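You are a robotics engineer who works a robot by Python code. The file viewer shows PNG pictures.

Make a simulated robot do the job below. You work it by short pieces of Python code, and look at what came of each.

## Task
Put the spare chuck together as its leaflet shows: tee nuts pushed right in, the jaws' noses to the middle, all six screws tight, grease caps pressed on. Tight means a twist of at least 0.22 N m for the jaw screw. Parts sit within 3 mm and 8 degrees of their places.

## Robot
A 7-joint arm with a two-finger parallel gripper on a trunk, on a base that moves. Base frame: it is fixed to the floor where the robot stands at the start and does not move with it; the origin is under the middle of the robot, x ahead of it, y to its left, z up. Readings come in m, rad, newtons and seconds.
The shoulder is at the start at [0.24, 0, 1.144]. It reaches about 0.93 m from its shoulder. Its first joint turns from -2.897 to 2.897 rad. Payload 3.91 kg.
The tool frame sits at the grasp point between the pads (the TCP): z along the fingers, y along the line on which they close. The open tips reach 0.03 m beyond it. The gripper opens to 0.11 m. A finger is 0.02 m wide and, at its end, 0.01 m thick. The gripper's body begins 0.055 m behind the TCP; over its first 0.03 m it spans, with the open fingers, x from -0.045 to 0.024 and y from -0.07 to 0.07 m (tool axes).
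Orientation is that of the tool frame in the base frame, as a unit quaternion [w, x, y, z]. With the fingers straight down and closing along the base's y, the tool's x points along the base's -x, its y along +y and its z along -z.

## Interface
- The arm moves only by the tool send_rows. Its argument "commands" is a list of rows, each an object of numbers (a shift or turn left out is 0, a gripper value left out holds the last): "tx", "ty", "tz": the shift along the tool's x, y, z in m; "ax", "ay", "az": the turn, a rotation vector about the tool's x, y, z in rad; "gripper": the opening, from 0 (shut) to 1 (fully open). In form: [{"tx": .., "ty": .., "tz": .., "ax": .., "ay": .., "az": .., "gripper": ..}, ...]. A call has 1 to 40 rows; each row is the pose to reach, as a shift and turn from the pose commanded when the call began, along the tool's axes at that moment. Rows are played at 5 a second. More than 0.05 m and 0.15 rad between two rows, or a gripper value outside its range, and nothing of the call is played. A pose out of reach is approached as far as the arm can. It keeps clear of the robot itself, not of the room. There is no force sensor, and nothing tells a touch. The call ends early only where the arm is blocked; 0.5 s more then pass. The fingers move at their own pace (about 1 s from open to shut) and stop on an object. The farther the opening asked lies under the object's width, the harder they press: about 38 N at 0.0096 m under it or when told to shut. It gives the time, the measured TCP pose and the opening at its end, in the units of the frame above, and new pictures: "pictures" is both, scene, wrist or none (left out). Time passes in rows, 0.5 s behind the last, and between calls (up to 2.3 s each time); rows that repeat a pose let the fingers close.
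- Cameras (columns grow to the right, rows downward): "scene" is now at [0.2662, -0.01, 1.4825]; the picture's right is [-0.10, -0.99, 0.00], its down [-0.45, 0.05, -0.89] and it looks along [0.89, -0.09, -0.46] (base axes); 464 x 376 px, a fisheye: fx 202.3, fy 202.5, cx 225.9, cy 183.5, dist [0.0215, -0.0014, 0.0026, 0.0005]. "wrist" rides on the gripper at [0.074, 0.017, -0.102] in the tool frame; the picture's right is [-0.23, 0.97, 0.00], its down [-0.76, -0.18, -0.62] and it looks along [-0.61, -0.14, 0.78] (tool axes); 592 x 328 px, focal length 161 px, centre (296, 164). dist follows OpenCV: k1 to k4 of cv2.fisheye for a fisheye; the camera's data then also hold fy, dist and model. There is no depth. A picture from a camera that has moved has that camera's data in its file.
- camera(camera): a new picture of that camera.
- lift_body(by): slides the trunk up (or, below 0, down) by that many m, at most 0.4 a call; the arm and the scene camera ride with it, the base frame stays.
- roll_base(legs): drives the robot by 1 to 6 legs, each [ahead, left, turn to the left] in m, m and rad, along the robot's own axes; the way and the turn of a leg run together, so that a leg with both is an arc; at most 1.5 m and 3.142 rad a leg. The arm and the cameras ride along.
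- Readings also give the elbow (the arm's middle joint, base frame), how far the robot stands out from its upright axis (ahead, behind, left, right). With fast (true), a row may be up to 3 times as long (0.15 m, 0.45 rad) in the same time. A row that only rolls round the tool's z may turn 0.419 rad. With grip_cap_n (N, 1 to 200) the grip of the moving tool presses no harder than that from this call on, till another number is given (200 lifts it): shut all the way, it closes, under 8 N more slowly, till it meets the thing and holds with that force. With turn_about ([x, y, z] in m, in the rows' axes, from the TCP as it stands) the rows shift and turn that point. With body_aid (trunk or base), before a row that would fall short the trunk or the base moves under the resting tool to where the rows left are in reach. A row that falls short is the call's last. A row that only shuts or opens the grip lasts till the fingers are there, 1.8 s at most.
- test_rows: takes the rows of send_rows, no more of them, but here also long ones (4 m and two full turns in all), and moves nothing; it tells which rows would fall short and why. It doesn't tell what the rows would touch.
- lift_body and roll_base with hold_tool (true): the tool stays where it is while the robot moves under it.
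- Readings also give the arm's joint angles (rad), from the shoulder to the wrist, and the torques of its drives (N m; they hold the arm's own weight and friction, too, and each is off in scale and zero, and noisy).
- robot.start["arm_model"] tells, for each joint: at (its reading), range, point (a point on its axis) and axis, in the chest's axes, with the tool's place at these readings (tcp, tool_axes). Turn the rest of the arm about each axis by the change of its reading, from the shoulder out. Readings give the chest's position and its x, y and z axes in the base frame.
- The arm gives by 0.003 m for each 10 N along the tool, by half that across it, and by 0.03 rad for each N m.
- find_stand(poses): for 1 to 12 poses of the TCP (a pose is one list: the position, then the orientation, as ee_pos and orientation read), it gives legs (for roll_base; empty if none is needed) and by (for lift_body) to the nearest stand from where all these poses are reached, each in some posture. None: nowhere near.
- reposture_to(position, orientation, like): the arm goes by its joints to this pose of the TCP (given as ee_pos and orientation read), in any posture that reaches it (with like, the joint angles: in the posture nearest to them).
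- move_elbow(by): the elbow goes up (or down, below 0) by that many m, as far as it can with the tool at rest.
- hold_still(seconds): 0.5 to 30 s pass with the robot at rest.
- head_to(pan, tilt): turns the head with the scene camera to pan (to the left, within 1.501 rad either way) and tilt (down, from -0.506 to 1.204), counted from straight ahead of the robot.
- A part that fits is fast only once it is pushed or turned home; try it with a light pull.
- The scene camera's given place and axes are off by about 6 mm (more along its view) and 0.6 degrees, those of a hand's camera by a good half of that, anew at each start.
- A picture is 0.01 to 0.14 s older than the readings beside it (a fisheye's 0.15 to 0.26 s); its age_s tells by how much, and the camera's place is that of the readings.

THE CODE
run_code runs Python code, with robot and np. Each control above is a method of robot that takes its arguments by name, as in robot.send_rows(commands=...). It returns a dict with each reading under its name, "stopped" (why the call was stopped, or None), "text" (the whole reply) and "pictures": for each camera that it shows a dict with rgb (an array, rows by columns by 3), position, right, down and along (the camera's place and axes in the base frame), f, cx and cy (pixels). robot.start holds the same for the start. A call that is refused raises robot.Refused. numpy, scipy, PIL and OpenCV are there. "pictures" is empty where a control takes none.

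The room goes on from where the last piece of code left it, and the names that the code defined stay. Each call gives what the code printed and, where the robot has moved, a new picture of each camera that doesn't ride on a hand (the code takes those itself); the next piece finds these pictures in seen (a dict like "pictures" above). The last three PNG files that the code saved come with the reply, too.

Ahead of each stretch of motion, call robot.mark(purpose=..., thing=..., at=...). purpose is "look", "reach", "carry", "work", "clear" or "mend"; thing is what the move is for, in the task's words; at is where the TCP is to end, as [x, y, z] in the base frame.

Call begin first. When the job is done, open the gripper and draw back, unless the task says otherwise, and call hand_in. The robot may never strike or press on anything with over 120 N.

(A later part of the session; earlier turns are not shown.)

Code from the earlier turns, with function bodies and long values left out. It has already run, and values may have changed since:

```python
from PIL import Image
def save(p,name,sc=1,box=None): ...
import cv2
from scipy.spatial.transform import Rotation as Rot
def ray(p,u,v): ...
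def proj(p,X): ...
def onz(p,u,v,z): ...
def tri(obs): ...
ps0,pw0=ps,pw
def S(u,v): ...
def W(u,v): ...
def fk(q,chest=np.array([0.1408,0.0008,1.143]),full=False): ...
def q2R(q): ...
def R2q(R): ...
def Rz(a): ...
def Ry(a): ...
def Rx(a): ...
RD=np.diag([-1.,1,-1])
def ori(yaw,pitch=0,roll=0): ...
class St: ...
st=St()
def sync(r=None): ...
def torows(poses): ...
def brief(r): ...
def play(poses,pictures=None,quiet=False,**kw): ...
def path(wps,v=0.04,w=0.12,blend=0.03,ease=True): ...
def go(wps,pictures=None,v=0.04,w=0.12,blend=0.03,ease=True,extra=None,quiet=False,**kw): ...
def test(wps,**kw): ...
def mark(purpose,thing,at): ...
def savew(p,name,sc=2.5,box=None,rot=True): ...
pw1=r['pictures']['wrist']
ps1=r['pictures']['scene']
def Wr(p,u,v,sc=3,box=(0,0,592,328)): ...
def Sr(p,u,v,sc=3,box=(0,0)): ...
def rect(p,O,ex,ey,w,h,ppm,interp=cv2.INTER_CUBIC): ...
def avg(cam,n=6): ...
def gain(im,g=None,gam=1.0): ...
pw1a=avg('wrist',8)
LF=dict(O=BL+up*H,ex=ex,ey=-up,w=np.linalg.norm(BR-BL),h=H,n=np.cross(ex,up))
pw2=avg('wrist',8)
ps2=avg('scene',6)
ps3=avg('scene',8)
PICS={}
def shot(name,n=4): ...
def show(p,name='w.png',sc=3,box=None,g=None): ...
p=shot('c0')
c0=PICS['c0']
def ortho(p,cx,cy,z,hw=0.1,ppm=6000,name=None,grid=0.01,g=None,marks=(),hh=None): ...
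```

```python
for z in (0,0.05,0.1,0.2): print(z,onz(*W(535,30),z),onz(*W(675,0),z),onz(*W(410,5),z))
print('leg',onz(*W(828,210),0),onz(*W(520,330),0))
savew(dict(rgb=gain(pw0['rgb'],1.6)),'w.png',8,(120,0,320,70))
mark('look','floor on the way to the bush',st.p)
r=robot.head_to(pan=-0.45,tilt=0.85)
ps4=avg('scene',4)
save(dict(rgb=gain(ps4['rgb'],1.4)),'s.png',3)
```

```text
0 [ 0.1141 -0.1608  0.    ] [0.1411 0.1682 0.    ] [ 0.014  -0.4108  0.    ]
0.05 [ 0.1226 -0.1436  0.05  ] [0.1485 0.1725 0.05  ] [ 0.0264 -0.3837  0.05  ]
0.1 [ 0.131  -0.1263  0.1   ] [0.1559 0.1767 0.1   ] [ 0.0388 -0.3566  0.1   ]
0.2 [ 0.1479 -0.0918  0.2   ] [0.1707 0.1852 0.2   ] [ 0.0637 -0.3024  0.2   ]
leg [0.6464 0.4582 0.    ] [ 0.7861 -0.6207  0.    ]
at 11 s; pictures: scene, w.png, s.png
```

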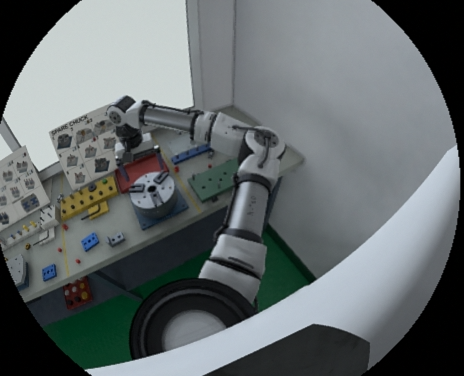

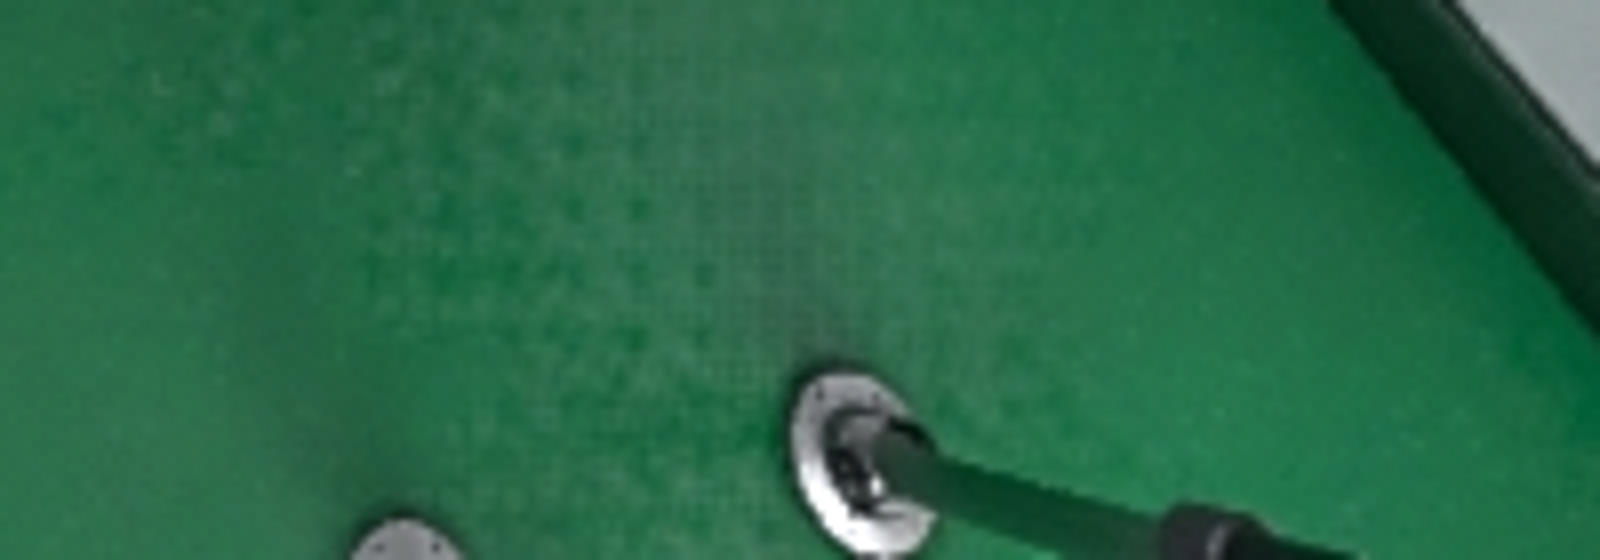

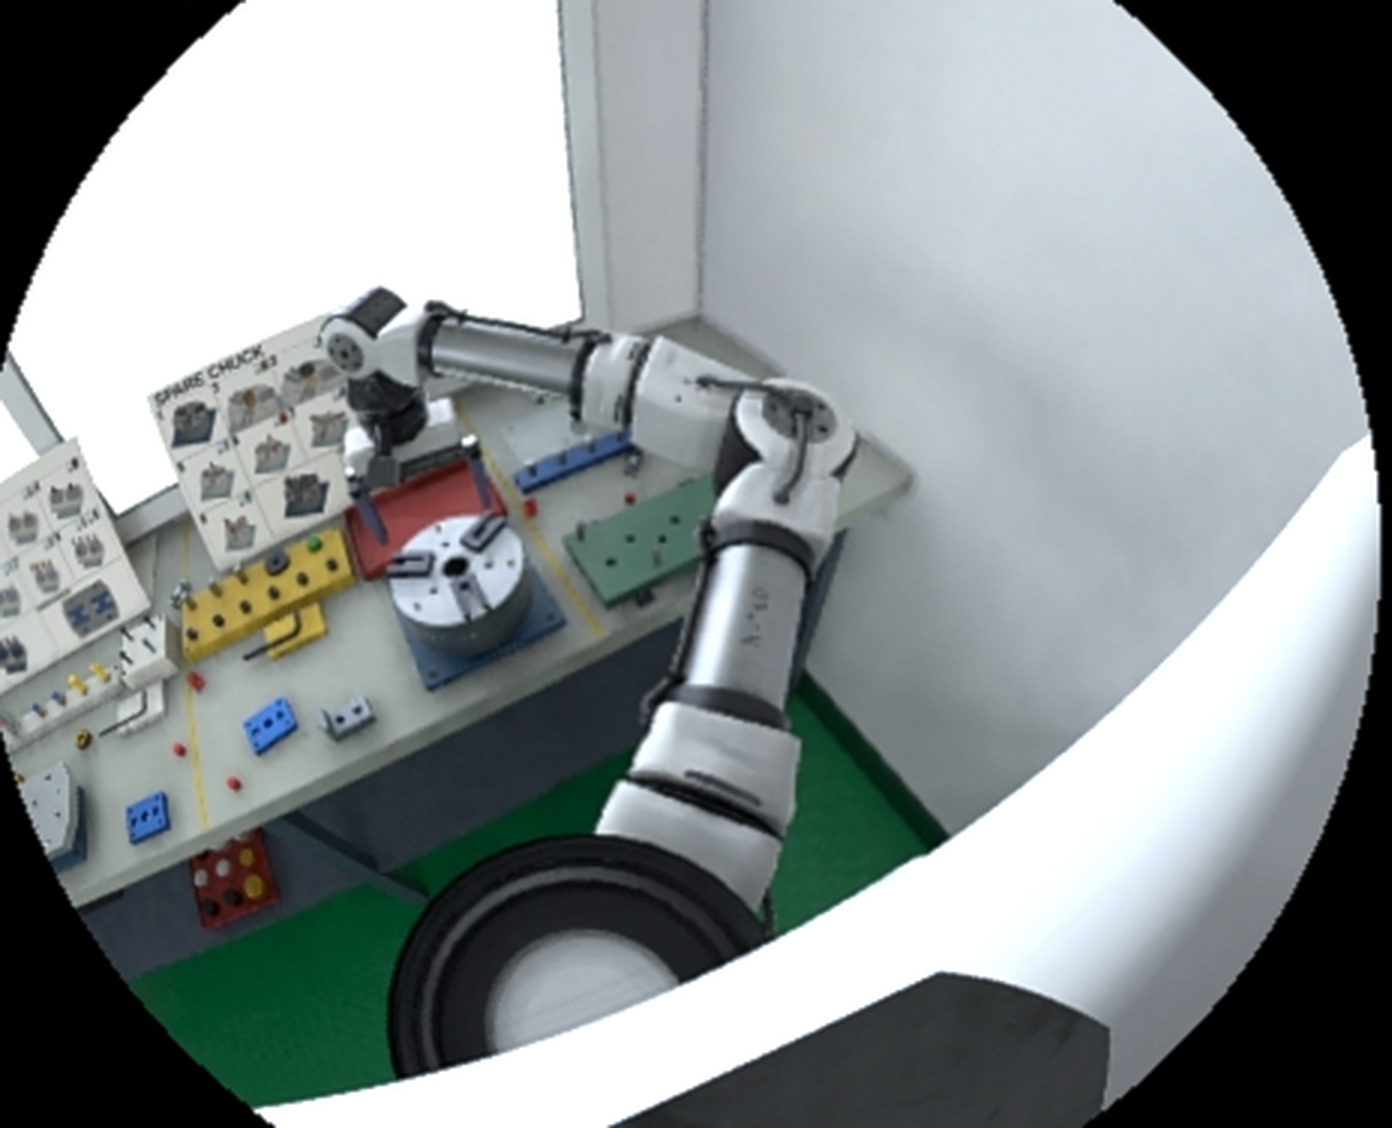

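```python
def drive(x,y,h,via=None,**kw):
    b=np.array(st.r['robot x, y, heading']); legs=[]
    for t in (via or [])+[(x,y,h)]:
        th=t[2]-b[2]; d=Rz(-b[2])[:2,:2]@(np.array(t[:2])-b[:2])
        V=np.eye(2) if abs(th)<1e-6 else np.array([[np.sin(th),np.cos(th)-1],[1-np.cos(th),np.sin(th)]])/th
        a=np.linalg.solve(V,d); legs.append([float(a[0]),float(a[1]),float(th)]); b=np.array(t)
    r=robot.roll_base(legs=legs,**kw); sync(r); print(r['text']); return r
mark('reach','bush',(1.007,-0.159,1.04))
r=drive(0.262,-0.27,0.122)
p=shot('b0'); show(p)
```

```text
time: 13.9
ee_pos: [1.0067, -0.1576, 1.0395]
orientation: [0.0, -0.062, 0.998, 0.001]
grip_width: 0.1097
joint angles: [0.834, 1.649, -1.401, 1.744, 1.679, -1.723, 0.922]
joint torques: [0.35, 11.93, 11.19, -0.91, 0.1, 0.01, -0.07]
elbow: [0.7956, -0.4473, 1.1848]
trunk travel left (down, up): [-0.667, 0.015]
robot x, y, heading: [0.2661, -0.2698, 0.125]
stands out: [0.8, 0.34, 0.34, 0.34]
chest position: [0.4038, -0.2536, 1.1517]
chest axes: [[0.9925, 0.1223, -0.0002], [-0.1223, 0.9925, 0.0003], [0.0002, -0.0003, 1.0]]
head pan, tilt: [-0.45, 0.848]
at 14 s; pictures: scene, w.png
```

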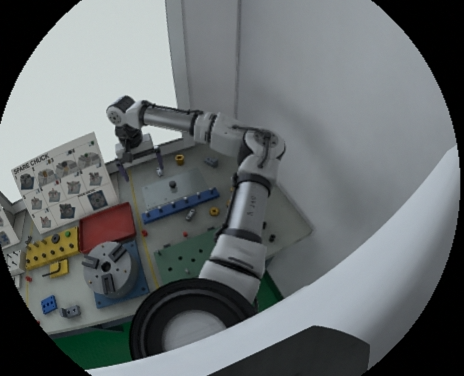

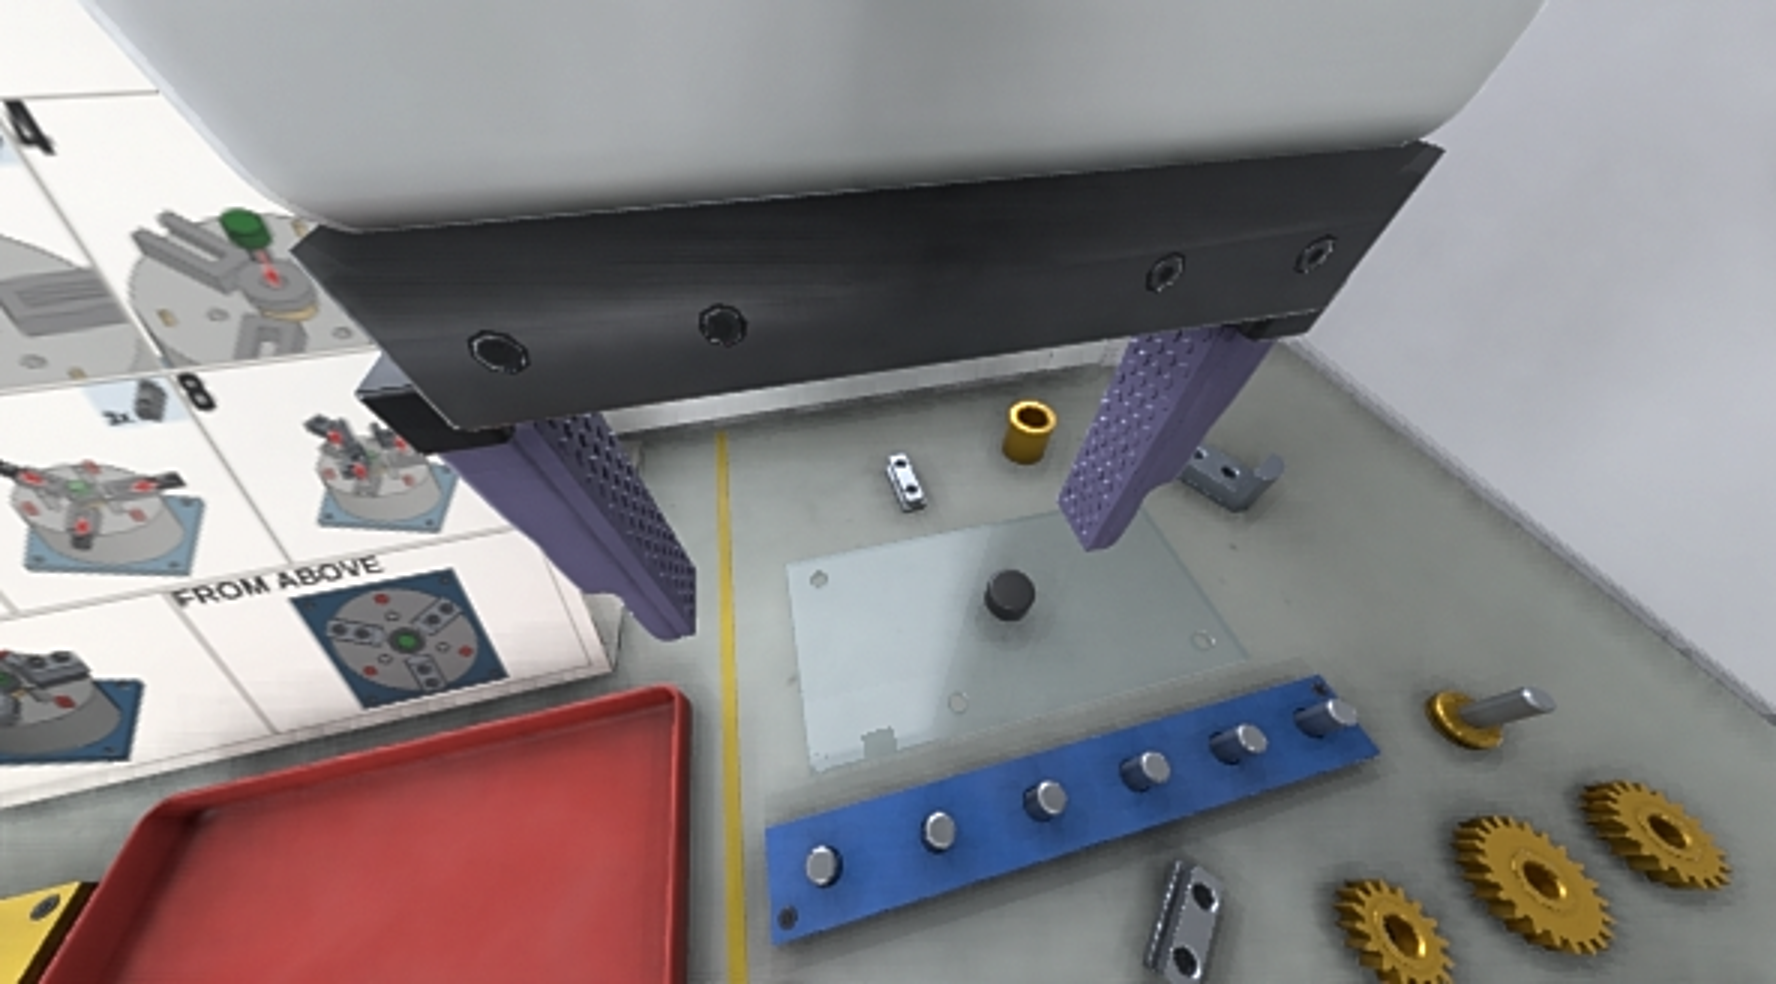

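```python
b0=PICS['b0']
print('bush',tri([Wr(pw2,1665,590),Wr(pw1,1349,588),Wr(b0,1032,415)]))
print('knob',tri([Wr(pw1,1460,658),Wr(b0,1010,588)]))
print('bluepin',tri([Wr(pw1,1530,775),Wr(b0,820,865),Wr(c0,1012,398)]))
print('blue corner',tri([Wr(pw1,1452,808),Wr(b0,768,830),Wr(c0,970,413)]))
print('glass corner',tri([Wr(pw1,1256,692),Wr(b0,787,566),Wr(pw2,1595,785)]))
print('gear',tri([Wr(b0,1545,878),Wr(c0,1360,397)]))
for a in [(720,430),(1000,383),(1290,338)]: print('window',onz(*Wr(b0,*a),0.855))
def tipproj(p,w):
    pts=np.array([[x,s*w/2,z] for s in (1,-1) for x in (.01,-.01) for z in (.03,0,-.03)])
    return pts,proj(p,p['tcp']+pts@p['R'].T)
pts,uv=tipproj(b0,0.1097)
im=np.array(Image.fromarray(gain(b0['rgb'],1.3)).resize((592*8,328*8),Image.BICUBIC))
for u,v in uv: cv2.circle(im,(int((u+.5)*8),int((v+.5)*8)),4,(255,0,0),-1)
Image.fromarray(im[100*8:230*8,160*8:440*8]).rotate(180).save('w.png')
print(b0['R'].T@(b0['position']-b0['tcp']),b0['R'].T@np.array([b0['right'],b0['down'],b0['along']]).T)
print(c0['R'].T@(c0['position']-c0['tcp']),c0['R'].T@np.array([c0['right'],c0['down'],c0['along']]).T)
```

```text
bush (array([ 1.191 , -0.2935,  0.8828]), [0.0031573950934972498, 0.0021091194997403958, 0.004711773503409459])
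knob (array([ 1.0544, -0.2401,  0.8775]), [0.0015683890941585346, 0.0015683890941588549])
bluepin (array([ 0.9353, -0.1242,  0.8908]), [0.0015566416309213218, 0.0004663809937255644, 0.0016990058399884262])
blue corner (array([ 0.951 , -0.0981,  0.8649]), [0.0030441788124985873, 0.0005315783161599514, 0.002618472456600242])
glass corner (array([ 1.0953, -0.1028,  0.8527]), [0.002099024046047918, 0.004071733245627935, 0.002147687245282069])
gear (array([ 0.8989, -0.4406,  0.8645]), [0.002349409846740964, 0.0023494098467409952])
window [ 1.2361 -0.0423  0.855 ]
window [ 1.2718 -0.2927  0.855 ]
window [ 1.3106 -0.6034  0.855 ]
[ 0.0762  0.0158 -0.1012] [[-0.2265 -0.7608 -0.6083]
 [ 0.974  -0.1761 -0.1425]
 [ 0.0014 -0.6248  0.7809]]
[ 0.0748  0.0172 -0.1018] [[-0.2278 -0.7599 -0.6088]
 [ 0.9737 -0.1792 -0.1407]
 [-0.0022 -0.6248  0.7807]]
at 14 s; pictures: none, as the robot has not moved
```

```python
for i in range(3):
    r=robot.camera(camera='wrist'); p=r['pictures']['wrist']; print(r.keys() if i==0 else '', p['position'],p['along'], r.get('ee_pos'),r.get('orientation'))
Image.fromarray(im[100*8:230*8,160*8:440*8]).rotate(180).resize((1680,780)).save('w2.png')
```

```text
dict_keys(['stopped', 'text', 'taken', 'pictures']) [ 0.9291 -0.1516  1.1407] [ 0.6212 -0.0646 -0.7811] None None
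 [ 0.9291 -0.1516  1.1407] [ 0.6212 -0.0646 -0.7811] None None
 [ 0.9291 -0.1516  1.1407] [ 0.6212 -0.0646 -0.7811] None None
at 14 s; pictures: w2.png
```

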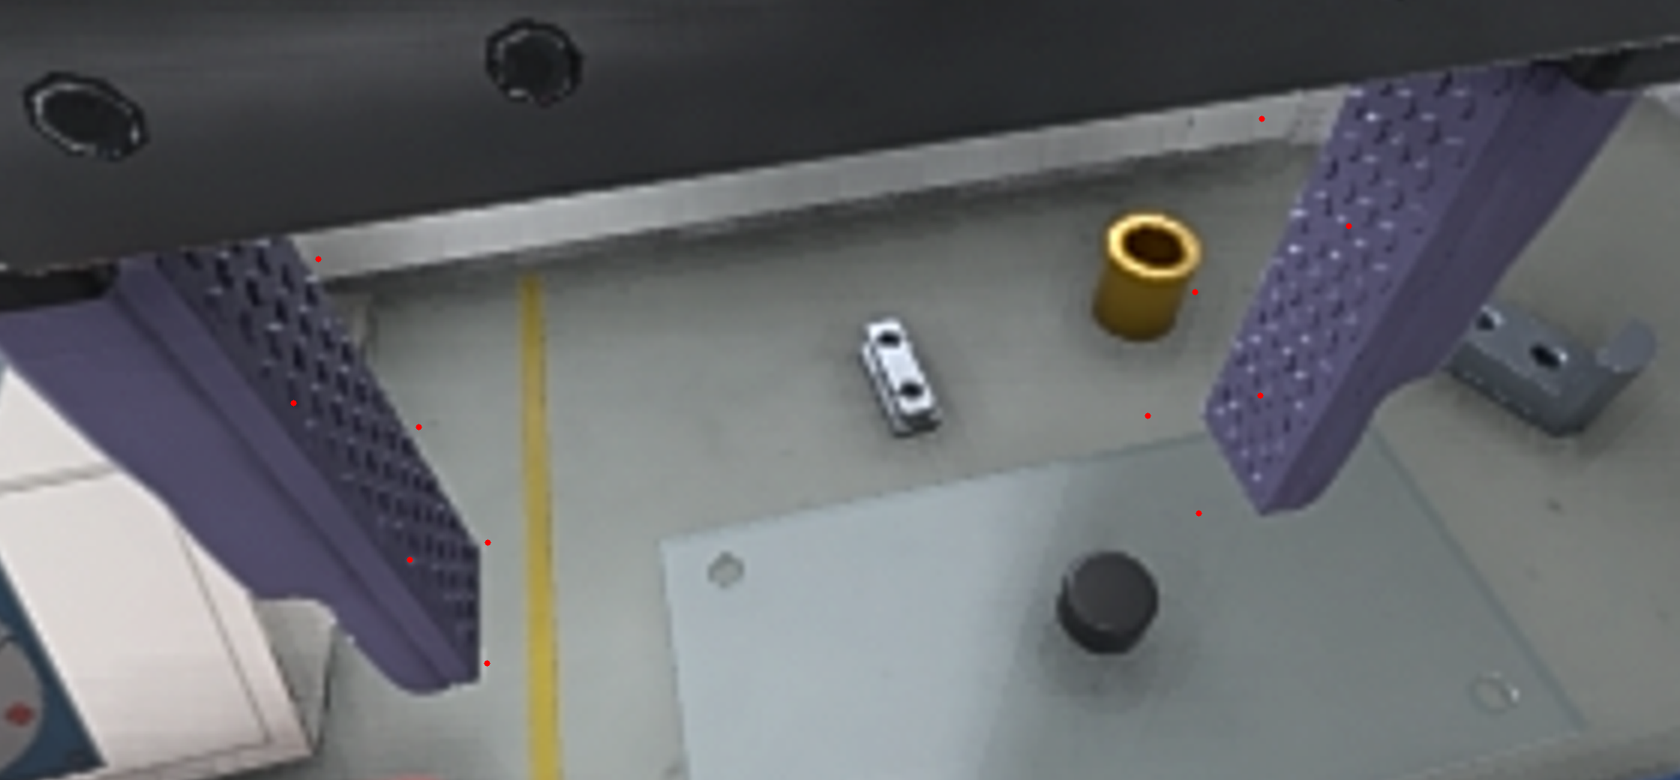

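```python
tgt=[((1.175,-0.29,0.955),ori(3,0),0.6)]
test(tgt)
mark('reach','bush',(1.19,-0.293,0.895))
r=go(tgt,pictures='wrist',v=0.035)
pm=r['pictures']['wrist']; Rt=q2R(r['orientation'])
print(Rt.T@(pm['position']-r['ee_pos']),Rt.T@np.array([pm['right'],pm['down'],pm['along']]).T)
p=shot('b1'); show(p)
print(pm['position'],p['position'],pm['along'],p['along'])
p0=robot.start['pictures']['wrist']; print(RD.T@(p0['position']-robot.start['ee_pos']),RD.T@np.array([p0['right'],p0['down'],p0['along']]).T)
```

```text
every row is in reach
t 16.5 pos [ 1.174  -0.29    0.9568] err mm [-1.   0.   1.8] rot err deg [-0.11 -0.35  0.32] grip 0.0662 stopped None
   q [0.675, 1.539, -1.503, 0.96, 1.503, -1.604, 0.351] tau [0.29, 15.66, 9.01, 0.13, 0.06, -0.03, -0.05] elbow [0.8268, -0.3979, 1.1476]
[ 0.0746  0.018  -0.1011] [[-0.2299 -0.7612 -0.6064]
 [ 0.9732 -0.1806 -0.1423]
 [-0.0012 -0.6228  0.7824]]
[ 1.0979 -0.2762  1.0574] [ 1.0979 -0.2762  1.0574] [ 0.6183 -0.1083 -0.7785] [ 0.6183 -0.1083 -0.7785]
[ 0.0752  0.0177 -0.1018] [[-0.2272 -0.7614 -0.6072]
 [ 0.9738 -0.1774 -0.1419]
 [ 0.0004 -0.6235  0.7818]]
at 17 s; pictures: scene, w.png
```

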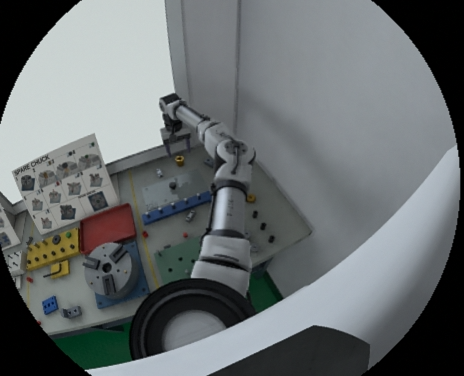

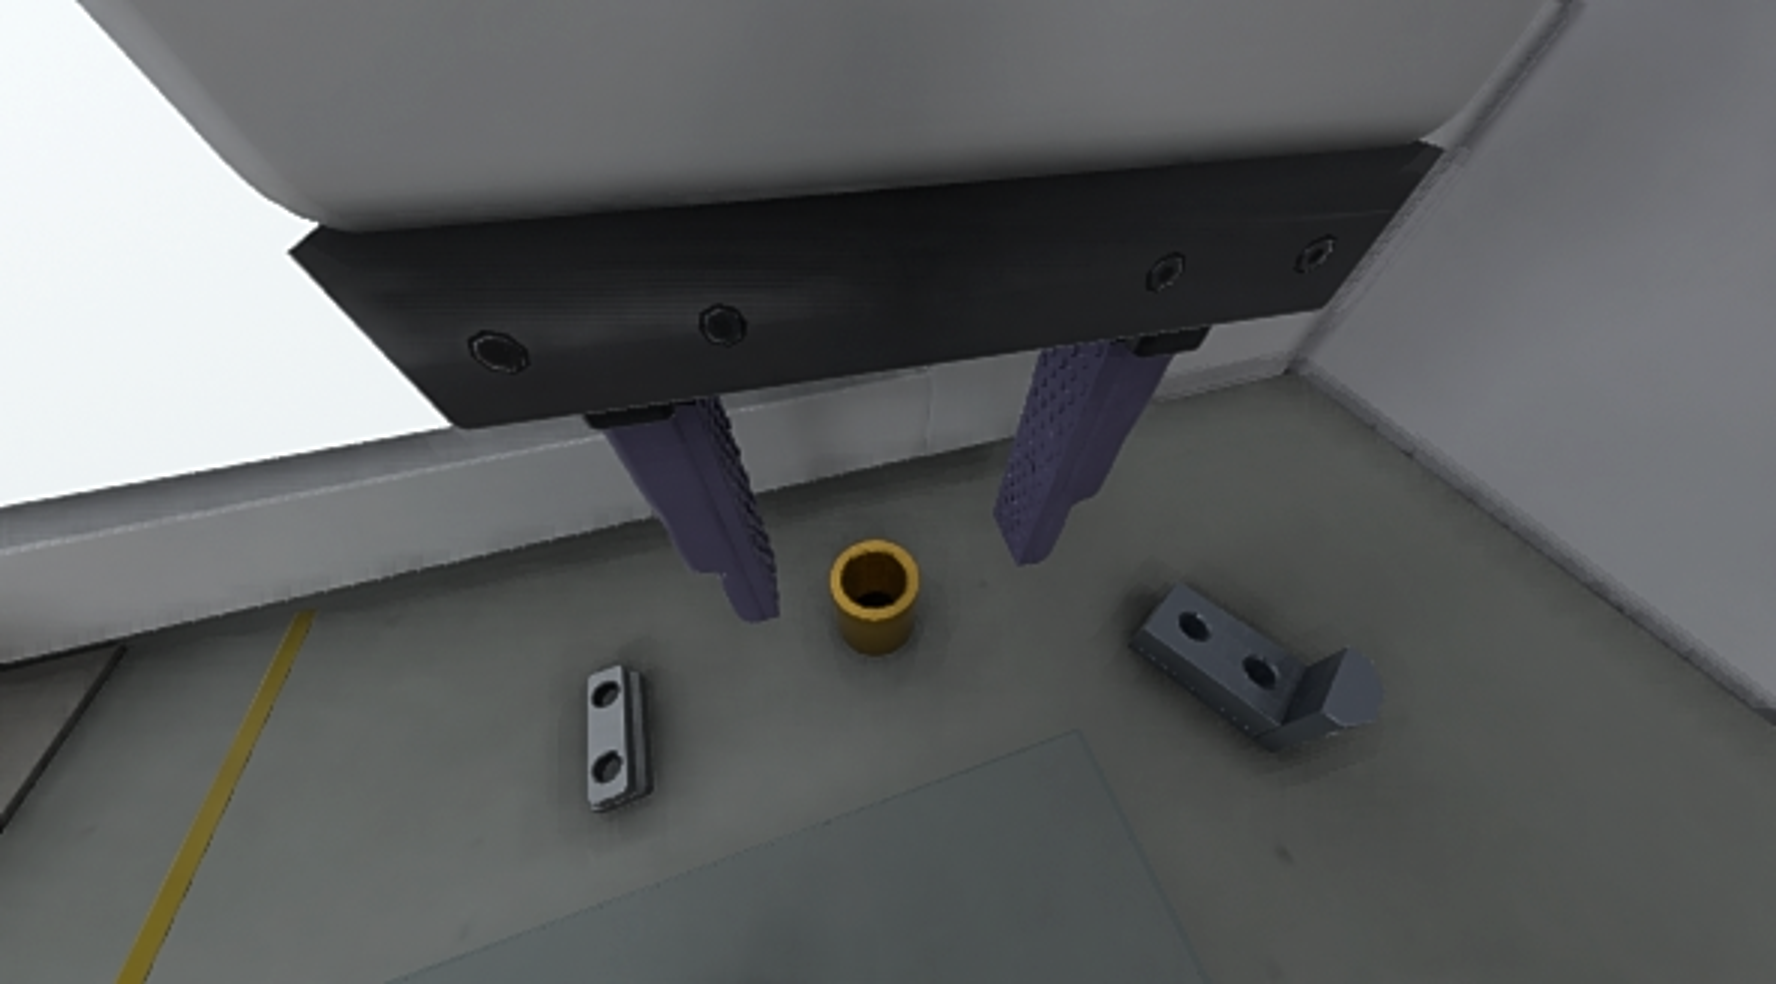

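```python
PICS['pw0']=pw0;PICS['pw1']=pw1a;PICS['pw2']=pw2
b1=PICS['b1']
# gripper mask (body + open fingers), in raw wrist pixels
def gmask(open_=True):
    m=np.ones((328,592),np.uint8)
    poly=np.array([(0,0),(1776,0),(1560,0),(1430,135),(1455,150),(1320,345),(1285,350),(1185,490),(1110,560),(1080,560),(1050,500),(1120,345),(610,420),(705,565),(705,645),(650,650),(610,605),(570,595),(430,465),(350,400),(365,350),(280,250),(250,205),(60,0)],float)
    poly=np.stack([592-poly[:,0]/3,328-poly[:,1]/3],1)
    cv2.fillPoly(m,[poly[2:].astype(np.int32)],0); return cv2.erode(m,np.ones((3,3)))
GM=gmask()
def rectg(p,O,ex,ey,w,h,ppm):
    g=rect(p,O,ex,ey,w,h,ppm).astype(np.float32).mean(2)
    m=rect(dict(p,rgb=GM*255),O,ex,ey,w,h,ppm,cv2.INTER_LINEAR)>250
    return g,m
ppm=1500
ims={k:rectg(PICS[k],LF['O'],LF['ex'],LF['ey'],LF['w'],LF['h'],ppm) for k in ['pw1','pw2','c0','b0']}
Image.fromarray(np.clip(np.vstack([np.hstack([ims[k][0]*ims[k][1] for k in ['pw1','pw2']]),np.hstack([ims[k][0]*ims[k][1] for k in ['c0','b0']])])*1.4,0,255).astype(np.uint8)).save('l.png')
def zoom(p,u,v,name=None,hw=20,sc=20,g=None):
    "around pixel (u,v) of the 3x rotated view; returns the box"
    x,y=int(round(592-u/3)),int(round(328-v/3)); box=(x-hw,y-hw,x+hw,y+hw)
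    im=Image.fromarray(p['rgb']).crop(box); im=Image.fromarray(gain(np.array(im),g)).resize((2*hw*sc,2*hw*sc),Image.BICUBIC).rotate(180)
    return im,box
tiles=[zoom(PICS['b0'],680,600),zoom(PICS['b0'],1090,520),zoom(b1,765,590),zoom(b1,1020,535)]
print([t[1] for t in tiles])
Image.fromarray(np.vstack([np.hstack([np.array(t[0]) for t in tiles[:2]]),np.hstack([np.array(t[0]) for t in tiles[2:]])])).save('t.png')
```

```text
[(345, 108, 385, 148), (209, 135, 249, 175), (317, 111, 357, 151), (232, 130, 272, 170)]
at 17 s; pictures: l.png, t.png
```

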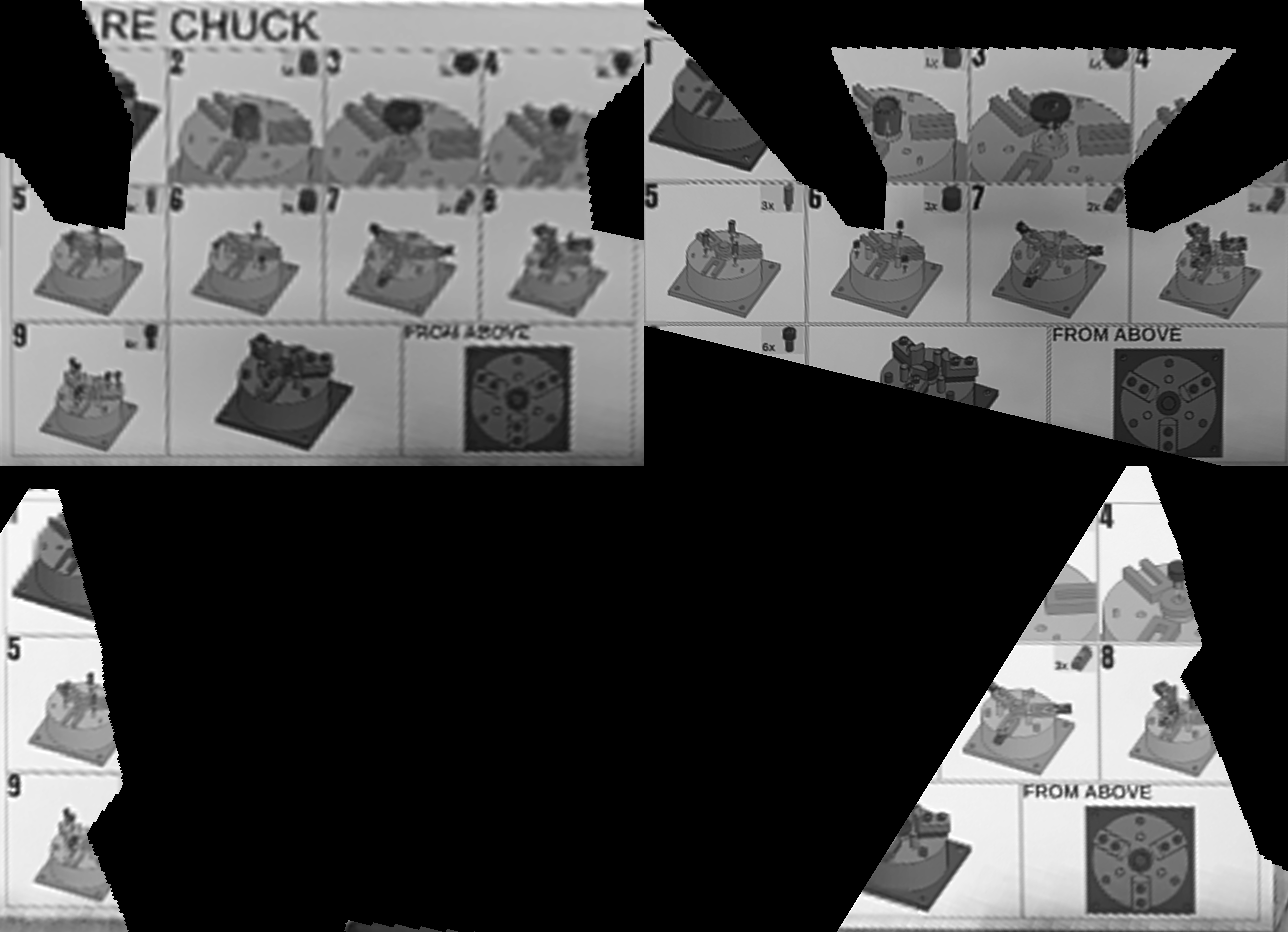

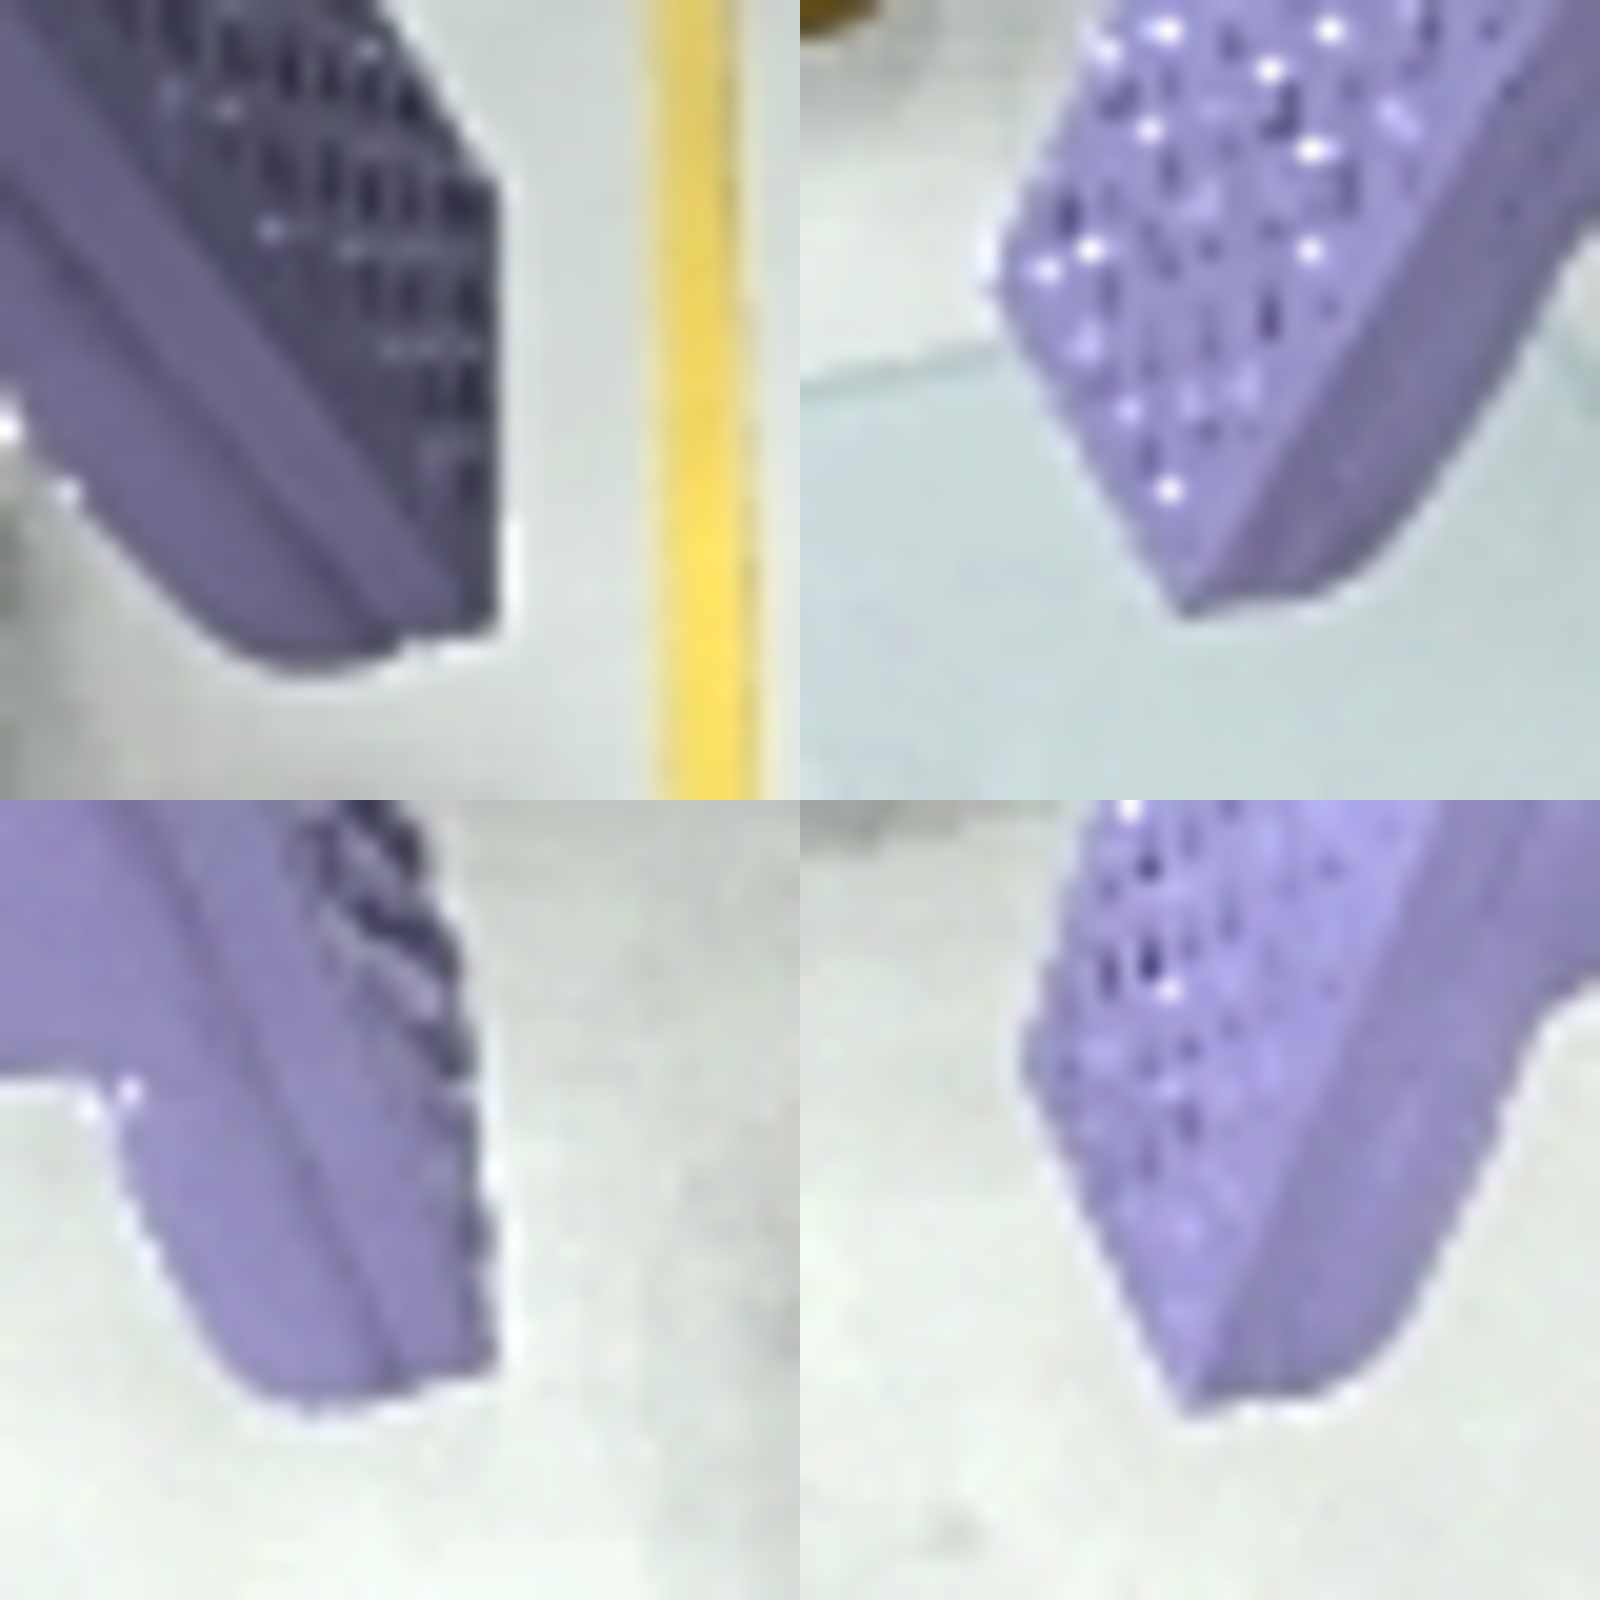

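```python
from scipy.optimize import least_squares
from scipy.sparse import lil_matrix
def bx(box,u,v,sc=20): return (box[2]-u/sc-.5,box[3]-v/sc-.5)
FING=[((-.01,.1097/2,.03),bx((345,108,385,148),500,180)),((.01,.1097/2,.03),bx((345,108,385,148),500,632)),
((-.01,-.1097/2,.03),bx((209,135,249,175),190,275)),((.01,-.1097/2,.03),bx((209,135,249,175),385,622)),
((.01,.066/2,.03),bx((317,111,357,151),500,575)),((-.01,-.066/2,.03),bx((232,130,272,170),220,255)),((.01,-.066/2,.03),bx((232,130,272,170),390,618))]
def subpix(r):
    _,mx,_,(x,y)=cv2.minMaxLoc(r)
    if x in(0,r.shape[1]-1) or y in(0,r.shape[0]-1): return None
    dx=(r[y,x-1]-r[y,x+1])/(2*(r[y,x-1]-2*r[y,x]+r[y,x+1]));dy=(r[y-1,x]-r[y+1,x])/(2*(r[y-1,x]-2*r[y,x]+r[y+1,x]))
    return x+dx,y+dy,mx
def planematch(keys,cams,O,ex,ey,w,h,ppm=1500,hw=14,sr=18,blur=1.5,thr=.88):
    ims={k:rectg(cams[k],O,ex,ey,w,h,ppm) for k in keys}
    G={k:cv2.GaussianBlur(ims[k][0],(0,0),blur) for k in keys}
    ref=keys[0]; m=cv2.erode(ims[ref][1].astype(np.uint8),np.ones((2*hw+5,2*hw+5)),borderValue=0)
    cs=cv2.goodFeaturesToTrack(G[ref],150,.03,16,mask=m,blockSize=9); out=[]
    X=lambda x,y:np.array(O)+(x+.5)/ppm*np.array(ex)+(y+.5)/ppm*np.array(ey)
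    for x,y in cs[:,0].astype(int):
        T=G[ref][y-hw:y+hw+1,x-hw:x+hw+1]; ob={ref:proj(cams[ref],X(x,y))[0]}
        for k in keys[1:]:
            y0,x0=max(0,y-hw-sr),max(0,x-hw-sr)
            s=subpix(cv2.matchTemplate(G[k][y0:y+hw+sr+1,x0:x+hw+sr+1],T,cv2.TM_CCOEFF_NORMED))
            if s and s[2]>thr:
                xx,yy=x0+s[0]+hw,y0+s[1]+hw
                if ims[k][1][int(yy)-hw:int(yy)+hw+1,int(xx)-hw:int(xx)+hw+1].all(): ob[k]=proj(cams[k],X(xx,yy))[0]
        if len(ob)>1: out.append(dict(obs=ob,s=.25))
    return out
LT=planematch(['pw1','pw2','c0','b0'],PICS,LF['O'],LF['ex'],LF['ey'],LF['w'],LF['h'])
print(len(LT),{k:sum(k in t['obs'] for t in LT) for k in PICS})
def M(s=.5,**kw): return dict(obs={k:np.array(Wr(None,*v)[1:]) for k,v in kw.items()},s=s)
def w0(u,v): return (1776-u*1.2,984-v*1.2)
MT=dict(bush=M(pw2=(1665,590),pw1=(1349,588),b0=(1032,415),b1=(875,580)),
 knob=M(pw1=(1460,658),b0=(1010,588),s=1),bluepin=M(pw1=(1530,775),b0=(820,865),c0=(1012,398)),
 bluecorner=M(pw1=(1452,808),b0=(768,830),c0=(970,413)),glass=M(pw1=(1256,692),b0=(787,566),pw2=(1595,785),s=1),
 gear=M(b0=(1545,878),c0=(1360,397)),tn1=M(b0=(901,463),b1=(606,693)),tn2=M(b0=(912,488),b1=(607,767)),
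 jawh=M(b0=(1229,471),b1=(1260,671)),line=M(b0=(722,432),b1=(309,611)),
 screw=M(c0=(774,966),pw0=w0(660,436)),keytip=M(c0=(185,793),pw0=w0(861,470),s=1),
 rackscrew=M(pw1=(961,885),b0=(45,908)),bluescrew=M(pw1=(1545,843),b0=(787,917),c0=(997,435)),
 bp2=M(pw1=(1597,751),b0=(938,832),c0=(1066,383)),bp3=M(pw1=(1660,729),b0=(1051,797)),bp4=M(pw1=(1718,709),b0=(1154,767)),
 lbl=M(c0=(292,493),pw1=(592,945),s=1))
CN=np.array([0.0748,0.0173,-0.1016]); RN=np.array([[-0.2275,-0.7610,-0.6075],[0.9738,-0.1780,-0.1418],[0,-0.6238,0.7816]])
U,_,Vt=np.linalg.svd(RN);RN=U@Vt
def camR(p):
    U,_,Vt=np.linalg.svd(np.array([p['right'],p['down'],p['along']]).T); return U@Vt
def mkcam(p,he,dp=np.zeros(6)):
    R0=camR(p); q=dict(p)
    q['position']=np.array(p['position'])+R0@he[:3]+dp[:3]
    R=Rot.from_rotvec(dp[3:]).as_matrix()@R0@Rot.from_rotvec(he[3:6]).as_matrix()
    q['right'],q['down'],q['along']=R.T; q['f']=160.6*(1+he[6]); return q
TOOLCAM=dict(position=CN,right=RN[:,0],down=RN[:,1],along=RN[:,2],f=160.6,cx=296.,cy=164.)
STAND={'pw0':0,'pw1':0,'pw2':0,'c0':0,'b0':1,'b1':1}
def BA(tracks,he0=np.zeros(7),sf=.3,sfoc=.01,sp=.0005,sr=.0015,ss=.003,verbose=True,fing=None):
    fing=fing or FING
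    keys=sorted({k for t in tracks for k in t['obs']}); ns=max(STAND[k] for k in keys)+1
    X0=np.array([tri([(mkcam(PICS[k],he0),*uv) for k,uv in t['obs'].items()])[0] for t in tracks])
    idx={k:[i for i,t in enumerate(tracks) if k in t['obs']] for k in keys}
    UV={k:np.array([tracks[i]['obs'][k] for i in idx[k]]) for k in keys}; SG={k:np.array([tracks[i]['s'] for i in idx[k]])[:,None] for k in keys}
    nk=len(keys)
    def un(x): return x[:7],x[7:7+6*nk].reshape(nk,6),x[7+6*nk:7+6*nk+3*ns].reshape(ns,3),x[7+6*nk+3*ns:].reshape(-1,3)
    def cams(x):
        he,dp,so,X=un(x); out={}
        for j,k in enumerate(keys):
            s=so[STAND[k]]; d=dp[j].copy(); d[:2]+=s[:2]+s[2]*np.array([-PICS[k]['position'][1],PICS[k]['position'][0]-.75]); d[5]+=s[2]
            out[k]=mkcam(PICS[k],he,d)
        return out
    def res(x):
        he,dp,so,X=un(x); cs=cams(x)
        r=[((proj(cs[k],X[idx[k]])-UV[k])/SG[k]).ravel() for k in keys]
        r=[np.sign(a)*np.sqrt(8*(np.sqrt(1+a*a/4)-1)+1e-18) for a in r]
        r.append(((proj(mkcam(TOOLCAM,he),np.array([f[0] for f in fing]))-np.array([f[1] for f in fing]))/sf).ravel())
        r+= [he/np.array([.004,.004,.008,.008,.008,.008,sfoc]),(dp/np.array([sp]*3+[sr]*3)).ravel(),(so/ss).ravel(),so[0]/1e-5]
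        return np.concatenate(r)
    x0=np.concatenate([he0,np.zeros(6*nk+3*ns),X0.ravel()])
    s=least_squares(res,x0,x_scale=1e-3,method='trf',max_nfev=40)
    he,dp,so,X=un(s.x); cs=cams(s.x); sd=np.sqrt(np.diag(np.linalg.inv(s.jac.T@s.jac)))
    if verbose:
        print('cost',s.cost,'he',he,'sd',sd[:7]); tc=mkcam(TOOLCAM,he); print('cam in tool',tc['position'],tc['along'],tc['f'])
        print('stand',so)
        for j,k in enumerate(keys): print(k,len(idx[k]),'dp mm',np.round(dp[j,:3]*1e3,2),'deg',np.round(np.rad2deg(dp[j,3:]),2),'rms',np.sqrt(np.mean((proj(cs[k],X[idx[k]])-UV[k])**2)).round(2))
        print('fing',(proj(tc,np.array([f[0] for f in fing]))-np.array([f[1] for f in fing])).ravel().round(2))
    return he,cs,X
tr=list(MT.values())+LT[:70]
he,cs,X=BA(tr)
he2,cs2,X2=BA(tr,sf=100)
for n,x,x2 in zip(MT,X,X2): print(n,x,x2)
```

```text
82 {'c0': 8, 'b0': 1, 'b1': 0, 'pw0': 0, 'pw1': 82, 'pw2': 77}
cost 55.497978104564105 he [ 0.0028 -0.0031  0.0142 -0.0064 -0.0015 -0.0011 -0.006 ] sd [0.0003 0.0004 0.0006 0.0026 0.0017 0.0015 0.004 ]
cam in tool [ 0.0679  0.0185 -0.0886] [-0.612  -0.1444  0.7776] 159.63461211138272
stand [[-0.      0.      0.    ]
 [ 0.0038 -0.0008 -0.0026]]
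b0 16 dp mm [0.04 0.16 0.73] deg [ 0.21 -0.03 -0.03] rms 0.4
b1 5 dp mm [ 0.07 -0.18  0.04] deg [-0.02 -0.01 -0.  ] rms 0.09
c0 16 dp mm [ 0.68 -0.17  0.08] deg [-0.15 -0.08  0.04] rms 0.34
pw0 2 dp mm [0.05 0.05 0.02] deg [ 0.01 -0.01  0.01] rms 0.19
pw1 81 dp mm [-0.37 -0.11 -0.38] deg [ 0.04  0.07 -0.07] rms 0.14
pw2 67 dp mm [-0.47  0.24 -0.5 ] deg [ 0.06  0.08 -0.02] rms 0.05
fing [-0.32 -0.48  0.06 -0.23  0.22  0.48 -0.32  0.09 -0.59  0.02  0.55  0.25
  0.51 -0.13]
cost 32.90573022351246 he [-0.0004 -0.0012  0.0064 -0.0038 -0.0045 -0.0039  0.0025] sd [0.0037 0.0017 0.002  0.0027 0.002  0.0026 0.0049]
cam in tool [ 0.0719  0.0162 -0.0958] [-0.6093 -0.1469  0.7792] 160.99868379022462
stand [[ 0.     -0.      0.    ]
 [-0.0008  0.0011 -0.0016]]
b0 16 dp mm [0.05 0.18 0.43] deg [ 0.21 -0.04 -0.01] rms 0.4
b1 5 dp mm [-0.07 -0.15 -0.16] deg [-0.02  0.01  0.  ] rms 0.07
c0 16 dp mm [-0.03 -0.06 -0.28] deg [-0.2   0.07  0.04] rms 0.26
pw0 2 dp mm [0.01 0.01 0.02] deg [ 0.   -0.01  0.  ] rms 0.18
pw1 81 dp mm [ 0.07 -0.06 -0.11] deg [ 0.01 -0.   -0.04] rms 0.14
pw2 67 dp mm [-0.03  0.08  0.1 ] deg [ 0.02 -0.01  0.01] rms 0.05
fing [ 0.93 -0.94  1.34  0.38  6.29 -1.15  6.81 -0.89  2.08  0.26  5.82 -1.17
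  6.67 -0.85]
bush [ 1.1968 -0.2882  0.8811] [ 1.189  -0.2891  0.8862]
knob [ 1.0611 -0.2353  0.8771] [ 1.054  -0.2371  0.8818]
bluepin [ 0.9464 -0.1238  0.8852] [ 0.9387 -0.1255  0.8905]
bluecorner [ 0.962  -0.0979  0.8584] [ 0.9543 -0.0998  0.864 ]
glass [ 1.1064 -0.1019  0.8485] [ 1.0983 -0.1038  0.8536]
gear [ 0.9082 -0.4387  0.8561] [ 0.9013 -0.4381  0.8648]
tn1 [ 1.1775 -0.1864  0.8641] [ 1.1692 -0.1876  0.87  ]
tn2 [ 1.1529 -0.1911  0.864 ] [ 1.1446 -0.1923  0.8701]
jawh [ 1.1433 -0.4247  0.8636] [ 1.1354 -0.4247  0.8709]
line [ 1.2425 -0.0443  0.8485] [ 1.2335 -0.0465  0.8539]
screw [0.6651 0.0879 0.857 ] [0.6598 0.0843 0.8628]
keytip [0.7839 0.3469 0.8666] [0.7782 0.342  0.8711]
rackscrew [0.9662 0.192  0.8698] [0.9575 0.188  0.8756]
bluescrew [ 0.9309 -0.1082  0.8624] [ 0.9231 -0.1101  0.8679]
bp2 [ 0.9519 -0.1726  0.8858] [ 0.9444 -0.1742  0.8912]
bp3 [ 0.9587 -0.2232  0.8854] [ 0.9514 -0.2252  0.8902]
bp4 [ 0.965  -0.2727  0.8843] [ 0.9579 -0.275   0.8891]
lbl [0.9922 0.4144 0.8513] [0.9862 0.4091 0.8534]
at 17 s; pictures: none, as the robot has not moved
```

```python
def BA(tracks,he0=np.zeros(7),sf=.3,sfoc=.004,sp=.0005,sr=.0015,ss=.001,verbose=True,extra=None):
    fing=FING; F3=np.array([f[0] for f in fing]); F2=np.array([f[1] for f in fing])
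    keys=sorted({k for t in tracks for k in t['obs']}); ns=max(STAND[k] for k in keys)+1
    X0=np.array([tri([(mkcam(PICS[k],he0),*uv) for k,uv in t['obs'].items()])[0] for t in tracks])
    idx={k:[i for i,t in enumerate(tracks) if k in t['obs']] for k in keys}
    UV={k:np.array([tracks[i]['obs'][k] for i in idx[k]]) for k in keys}; SG={k:np.array([tracks[i]['s'] for i in idx[k]])[:,None] for k in keys}
    nk=len(keys); H=10
    def un(x): return x[:H],x[H:H+6*nk].reshape(nk,6),x[H+6*nk:H+6*nk+3*ns].reshape(ns,3),x[H+6*nk+3*ns:].reshape(-1,3)
    def cams(x):
        he,dp,so,X=un(x); out={}
        for j,k in enumerate(keys):
            s=so[STAND[k]]; d=dp[j].copy(); d[:2]+=s[:2]+s[2]*np.array([-PICS[k]['position'][1],PICS[k]['position'][0]-.75]); d[5]+=s[2]
            out[k]=mkcam(PICS[k],he,d)
        return out
    def fp(he): return F3+np.stack([np.sign(F3[:,0])*he[8],np.sign(F3[:,1])*he[9],np.full(len(F3),he[7])],1)
    def res(x):
        he,dp,so,X=un(x); cs=cams(x)
        r=[((proj(cs[k],X[idx[k]])-UV[k])/SG[k]).ravel() for k in keys]
        r=[np.sign(a)*np.sqrt(8*(np.sqrt(1+a*a/4)-1)+1e-18) for a in r]
        r.append(((proj(mkcam(TOOLCAM,he),fp(he))-F2)/sf).ravel())
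        r+= [he/np.array([.004,.004,.008,.008,.008,.008,sfoc,.004,.0005,.0005]),(dp/np.array([sp]*3+[sr]*3)).ravel(),(so/ss).ravel(),so[0]/1e-5]
        if extra: r.append(extra(X))
        return np.concatenate(r)
    x0=np.concatenate([he0[:7],np.zeros(3+6*nk+3*ns),X0.ravel()])
    s=least_squares(res,x0,x_scale=1e-3,method='trf',max_nfev=40)
    he,dp,so,X=un(s.x); cs=cams(s.x); sd=np.sqrt(np.diag(np.linalg.inv(s.jac.T@s.jac)))
    if verbose:
        print('cost',s.cost,'he',he,'\nsd',sd[:H]); tc=mkcam(TOOLCAM,he); print('cam in tool',tc['position'],tc['along'],tc['f'])
        print('stand',so)
        for j,k in enumerate(keys): print(k,len(idx[k]),'dp mm',np.round(dp[j,:3]*1e3,2),'deg',np.round(np.rad2deg(dp[j,3:]),2),'rms',np.sqrt(np.mean((proj(cs[k],X[idx[k]])-UV[k])**2)).round(2))
        print('fing',(proj(tc,fp(he))-F2).ravel().round(2))
    return he,cs,X
he,cs,X=BA(tr)
for n,x in zip(MT,X): print(n,x)
ortho(cs['b1'],1.17,-0.29,X[0][2],0.16,5000,'o.png',hh=0.07,marks=[(X[0][0],X[0][1],0.017)]);
ortho(cs['b1'],1.17,-0.29,0.851,0.16,5000,'o2.png',hh=0.07,marks=[(X[0][0],X[0][1],0.017)]);
```

```text
cost 40.558739567218154 he [ 0.003  -0.0006  0.0086 -0.0052 -0.0023 -0.0035 -0.0009 -0.0033  0.0001
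  0.001 ] 
sd [0.0003 0.0008 0.001  0.0025 0.0016 0.0015 0.0029 0.0012 0.0001 0.0003]
cam in tool [ 0.0694  0.0191 -0.0945] [-0.6109 -0.145   0.7783] 160.45459314411812
stand [[ 0.     -0.      0.    ]
 [-0.0002  0.0004 -0.0004]]
b0 16 dp mm [-0.01  0.19  0.61] deg [ 0.22 -0.03 -0.05] rms 0.38
b1 5 dp mm [-0.03 -0.09 -0.09] deg [-0.01  0.01  0.  ] rms 0.05
c0 16 dp mm [-0.1  -0.09 -0.08] deg [-0.2   0.05  0.07] rms 0.27
pw0 2 dp mm [-0.01 -0.02  0.01] deg [-0.    0.   -0.01] rms 0.11
pw1 81 dp mm [ 0.15 -0.21 -0.37] deg [ 0.03  0.02 -0.04] rms 0.13
pw2 67 dp mm [ 0.    0.23 -0.07] deg [0.04 0.01 0.01] rms 0.05
fing [-0.26 -0.44  0.11  0.02  0.15  0.28 -0.22  0.02 -0.04  0.1   0.13  0.17
  0.19 -0.05]
bush [ 1.1917 -0.2857  0.8868]
knob [ 1.0563 -0.2333  0.8826]
bluepin [ 0.9415 -0.1224  0.8907]
bluecorner [ 0.957  -0.0966  0.8642]
glass [ 1.1009 -0.1003  0.8542]
gear [ 0.9046 -0.4346  0.864 ]
tn1 [ 1.1725 -0.1841  0.8692]
tn2 [ 1.1478 -0.1889  0.8692]
jawh [ 1.1391 -0.4221  0.8694]
line [ 1.2367 -0.0424  0.8534]
screw [0.6624 0.0876 0.8624]
keytip [0.7805 0.346  0.871 ]
rackscrew [0.96   0.1914 0.8757]
bluescrew [ 0.9259 -0.1069  0.8681]
bp2 [ 0.9472 -0.171   0.8914]
bp3 [ 0.9541 -0.2217  0.8907]
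bp4 [ 0.9606 -0.2712  0.8896]
lbl [0.9878 0.4128 0.8547]
at 17 s; pictures: o.png, o2.png
```

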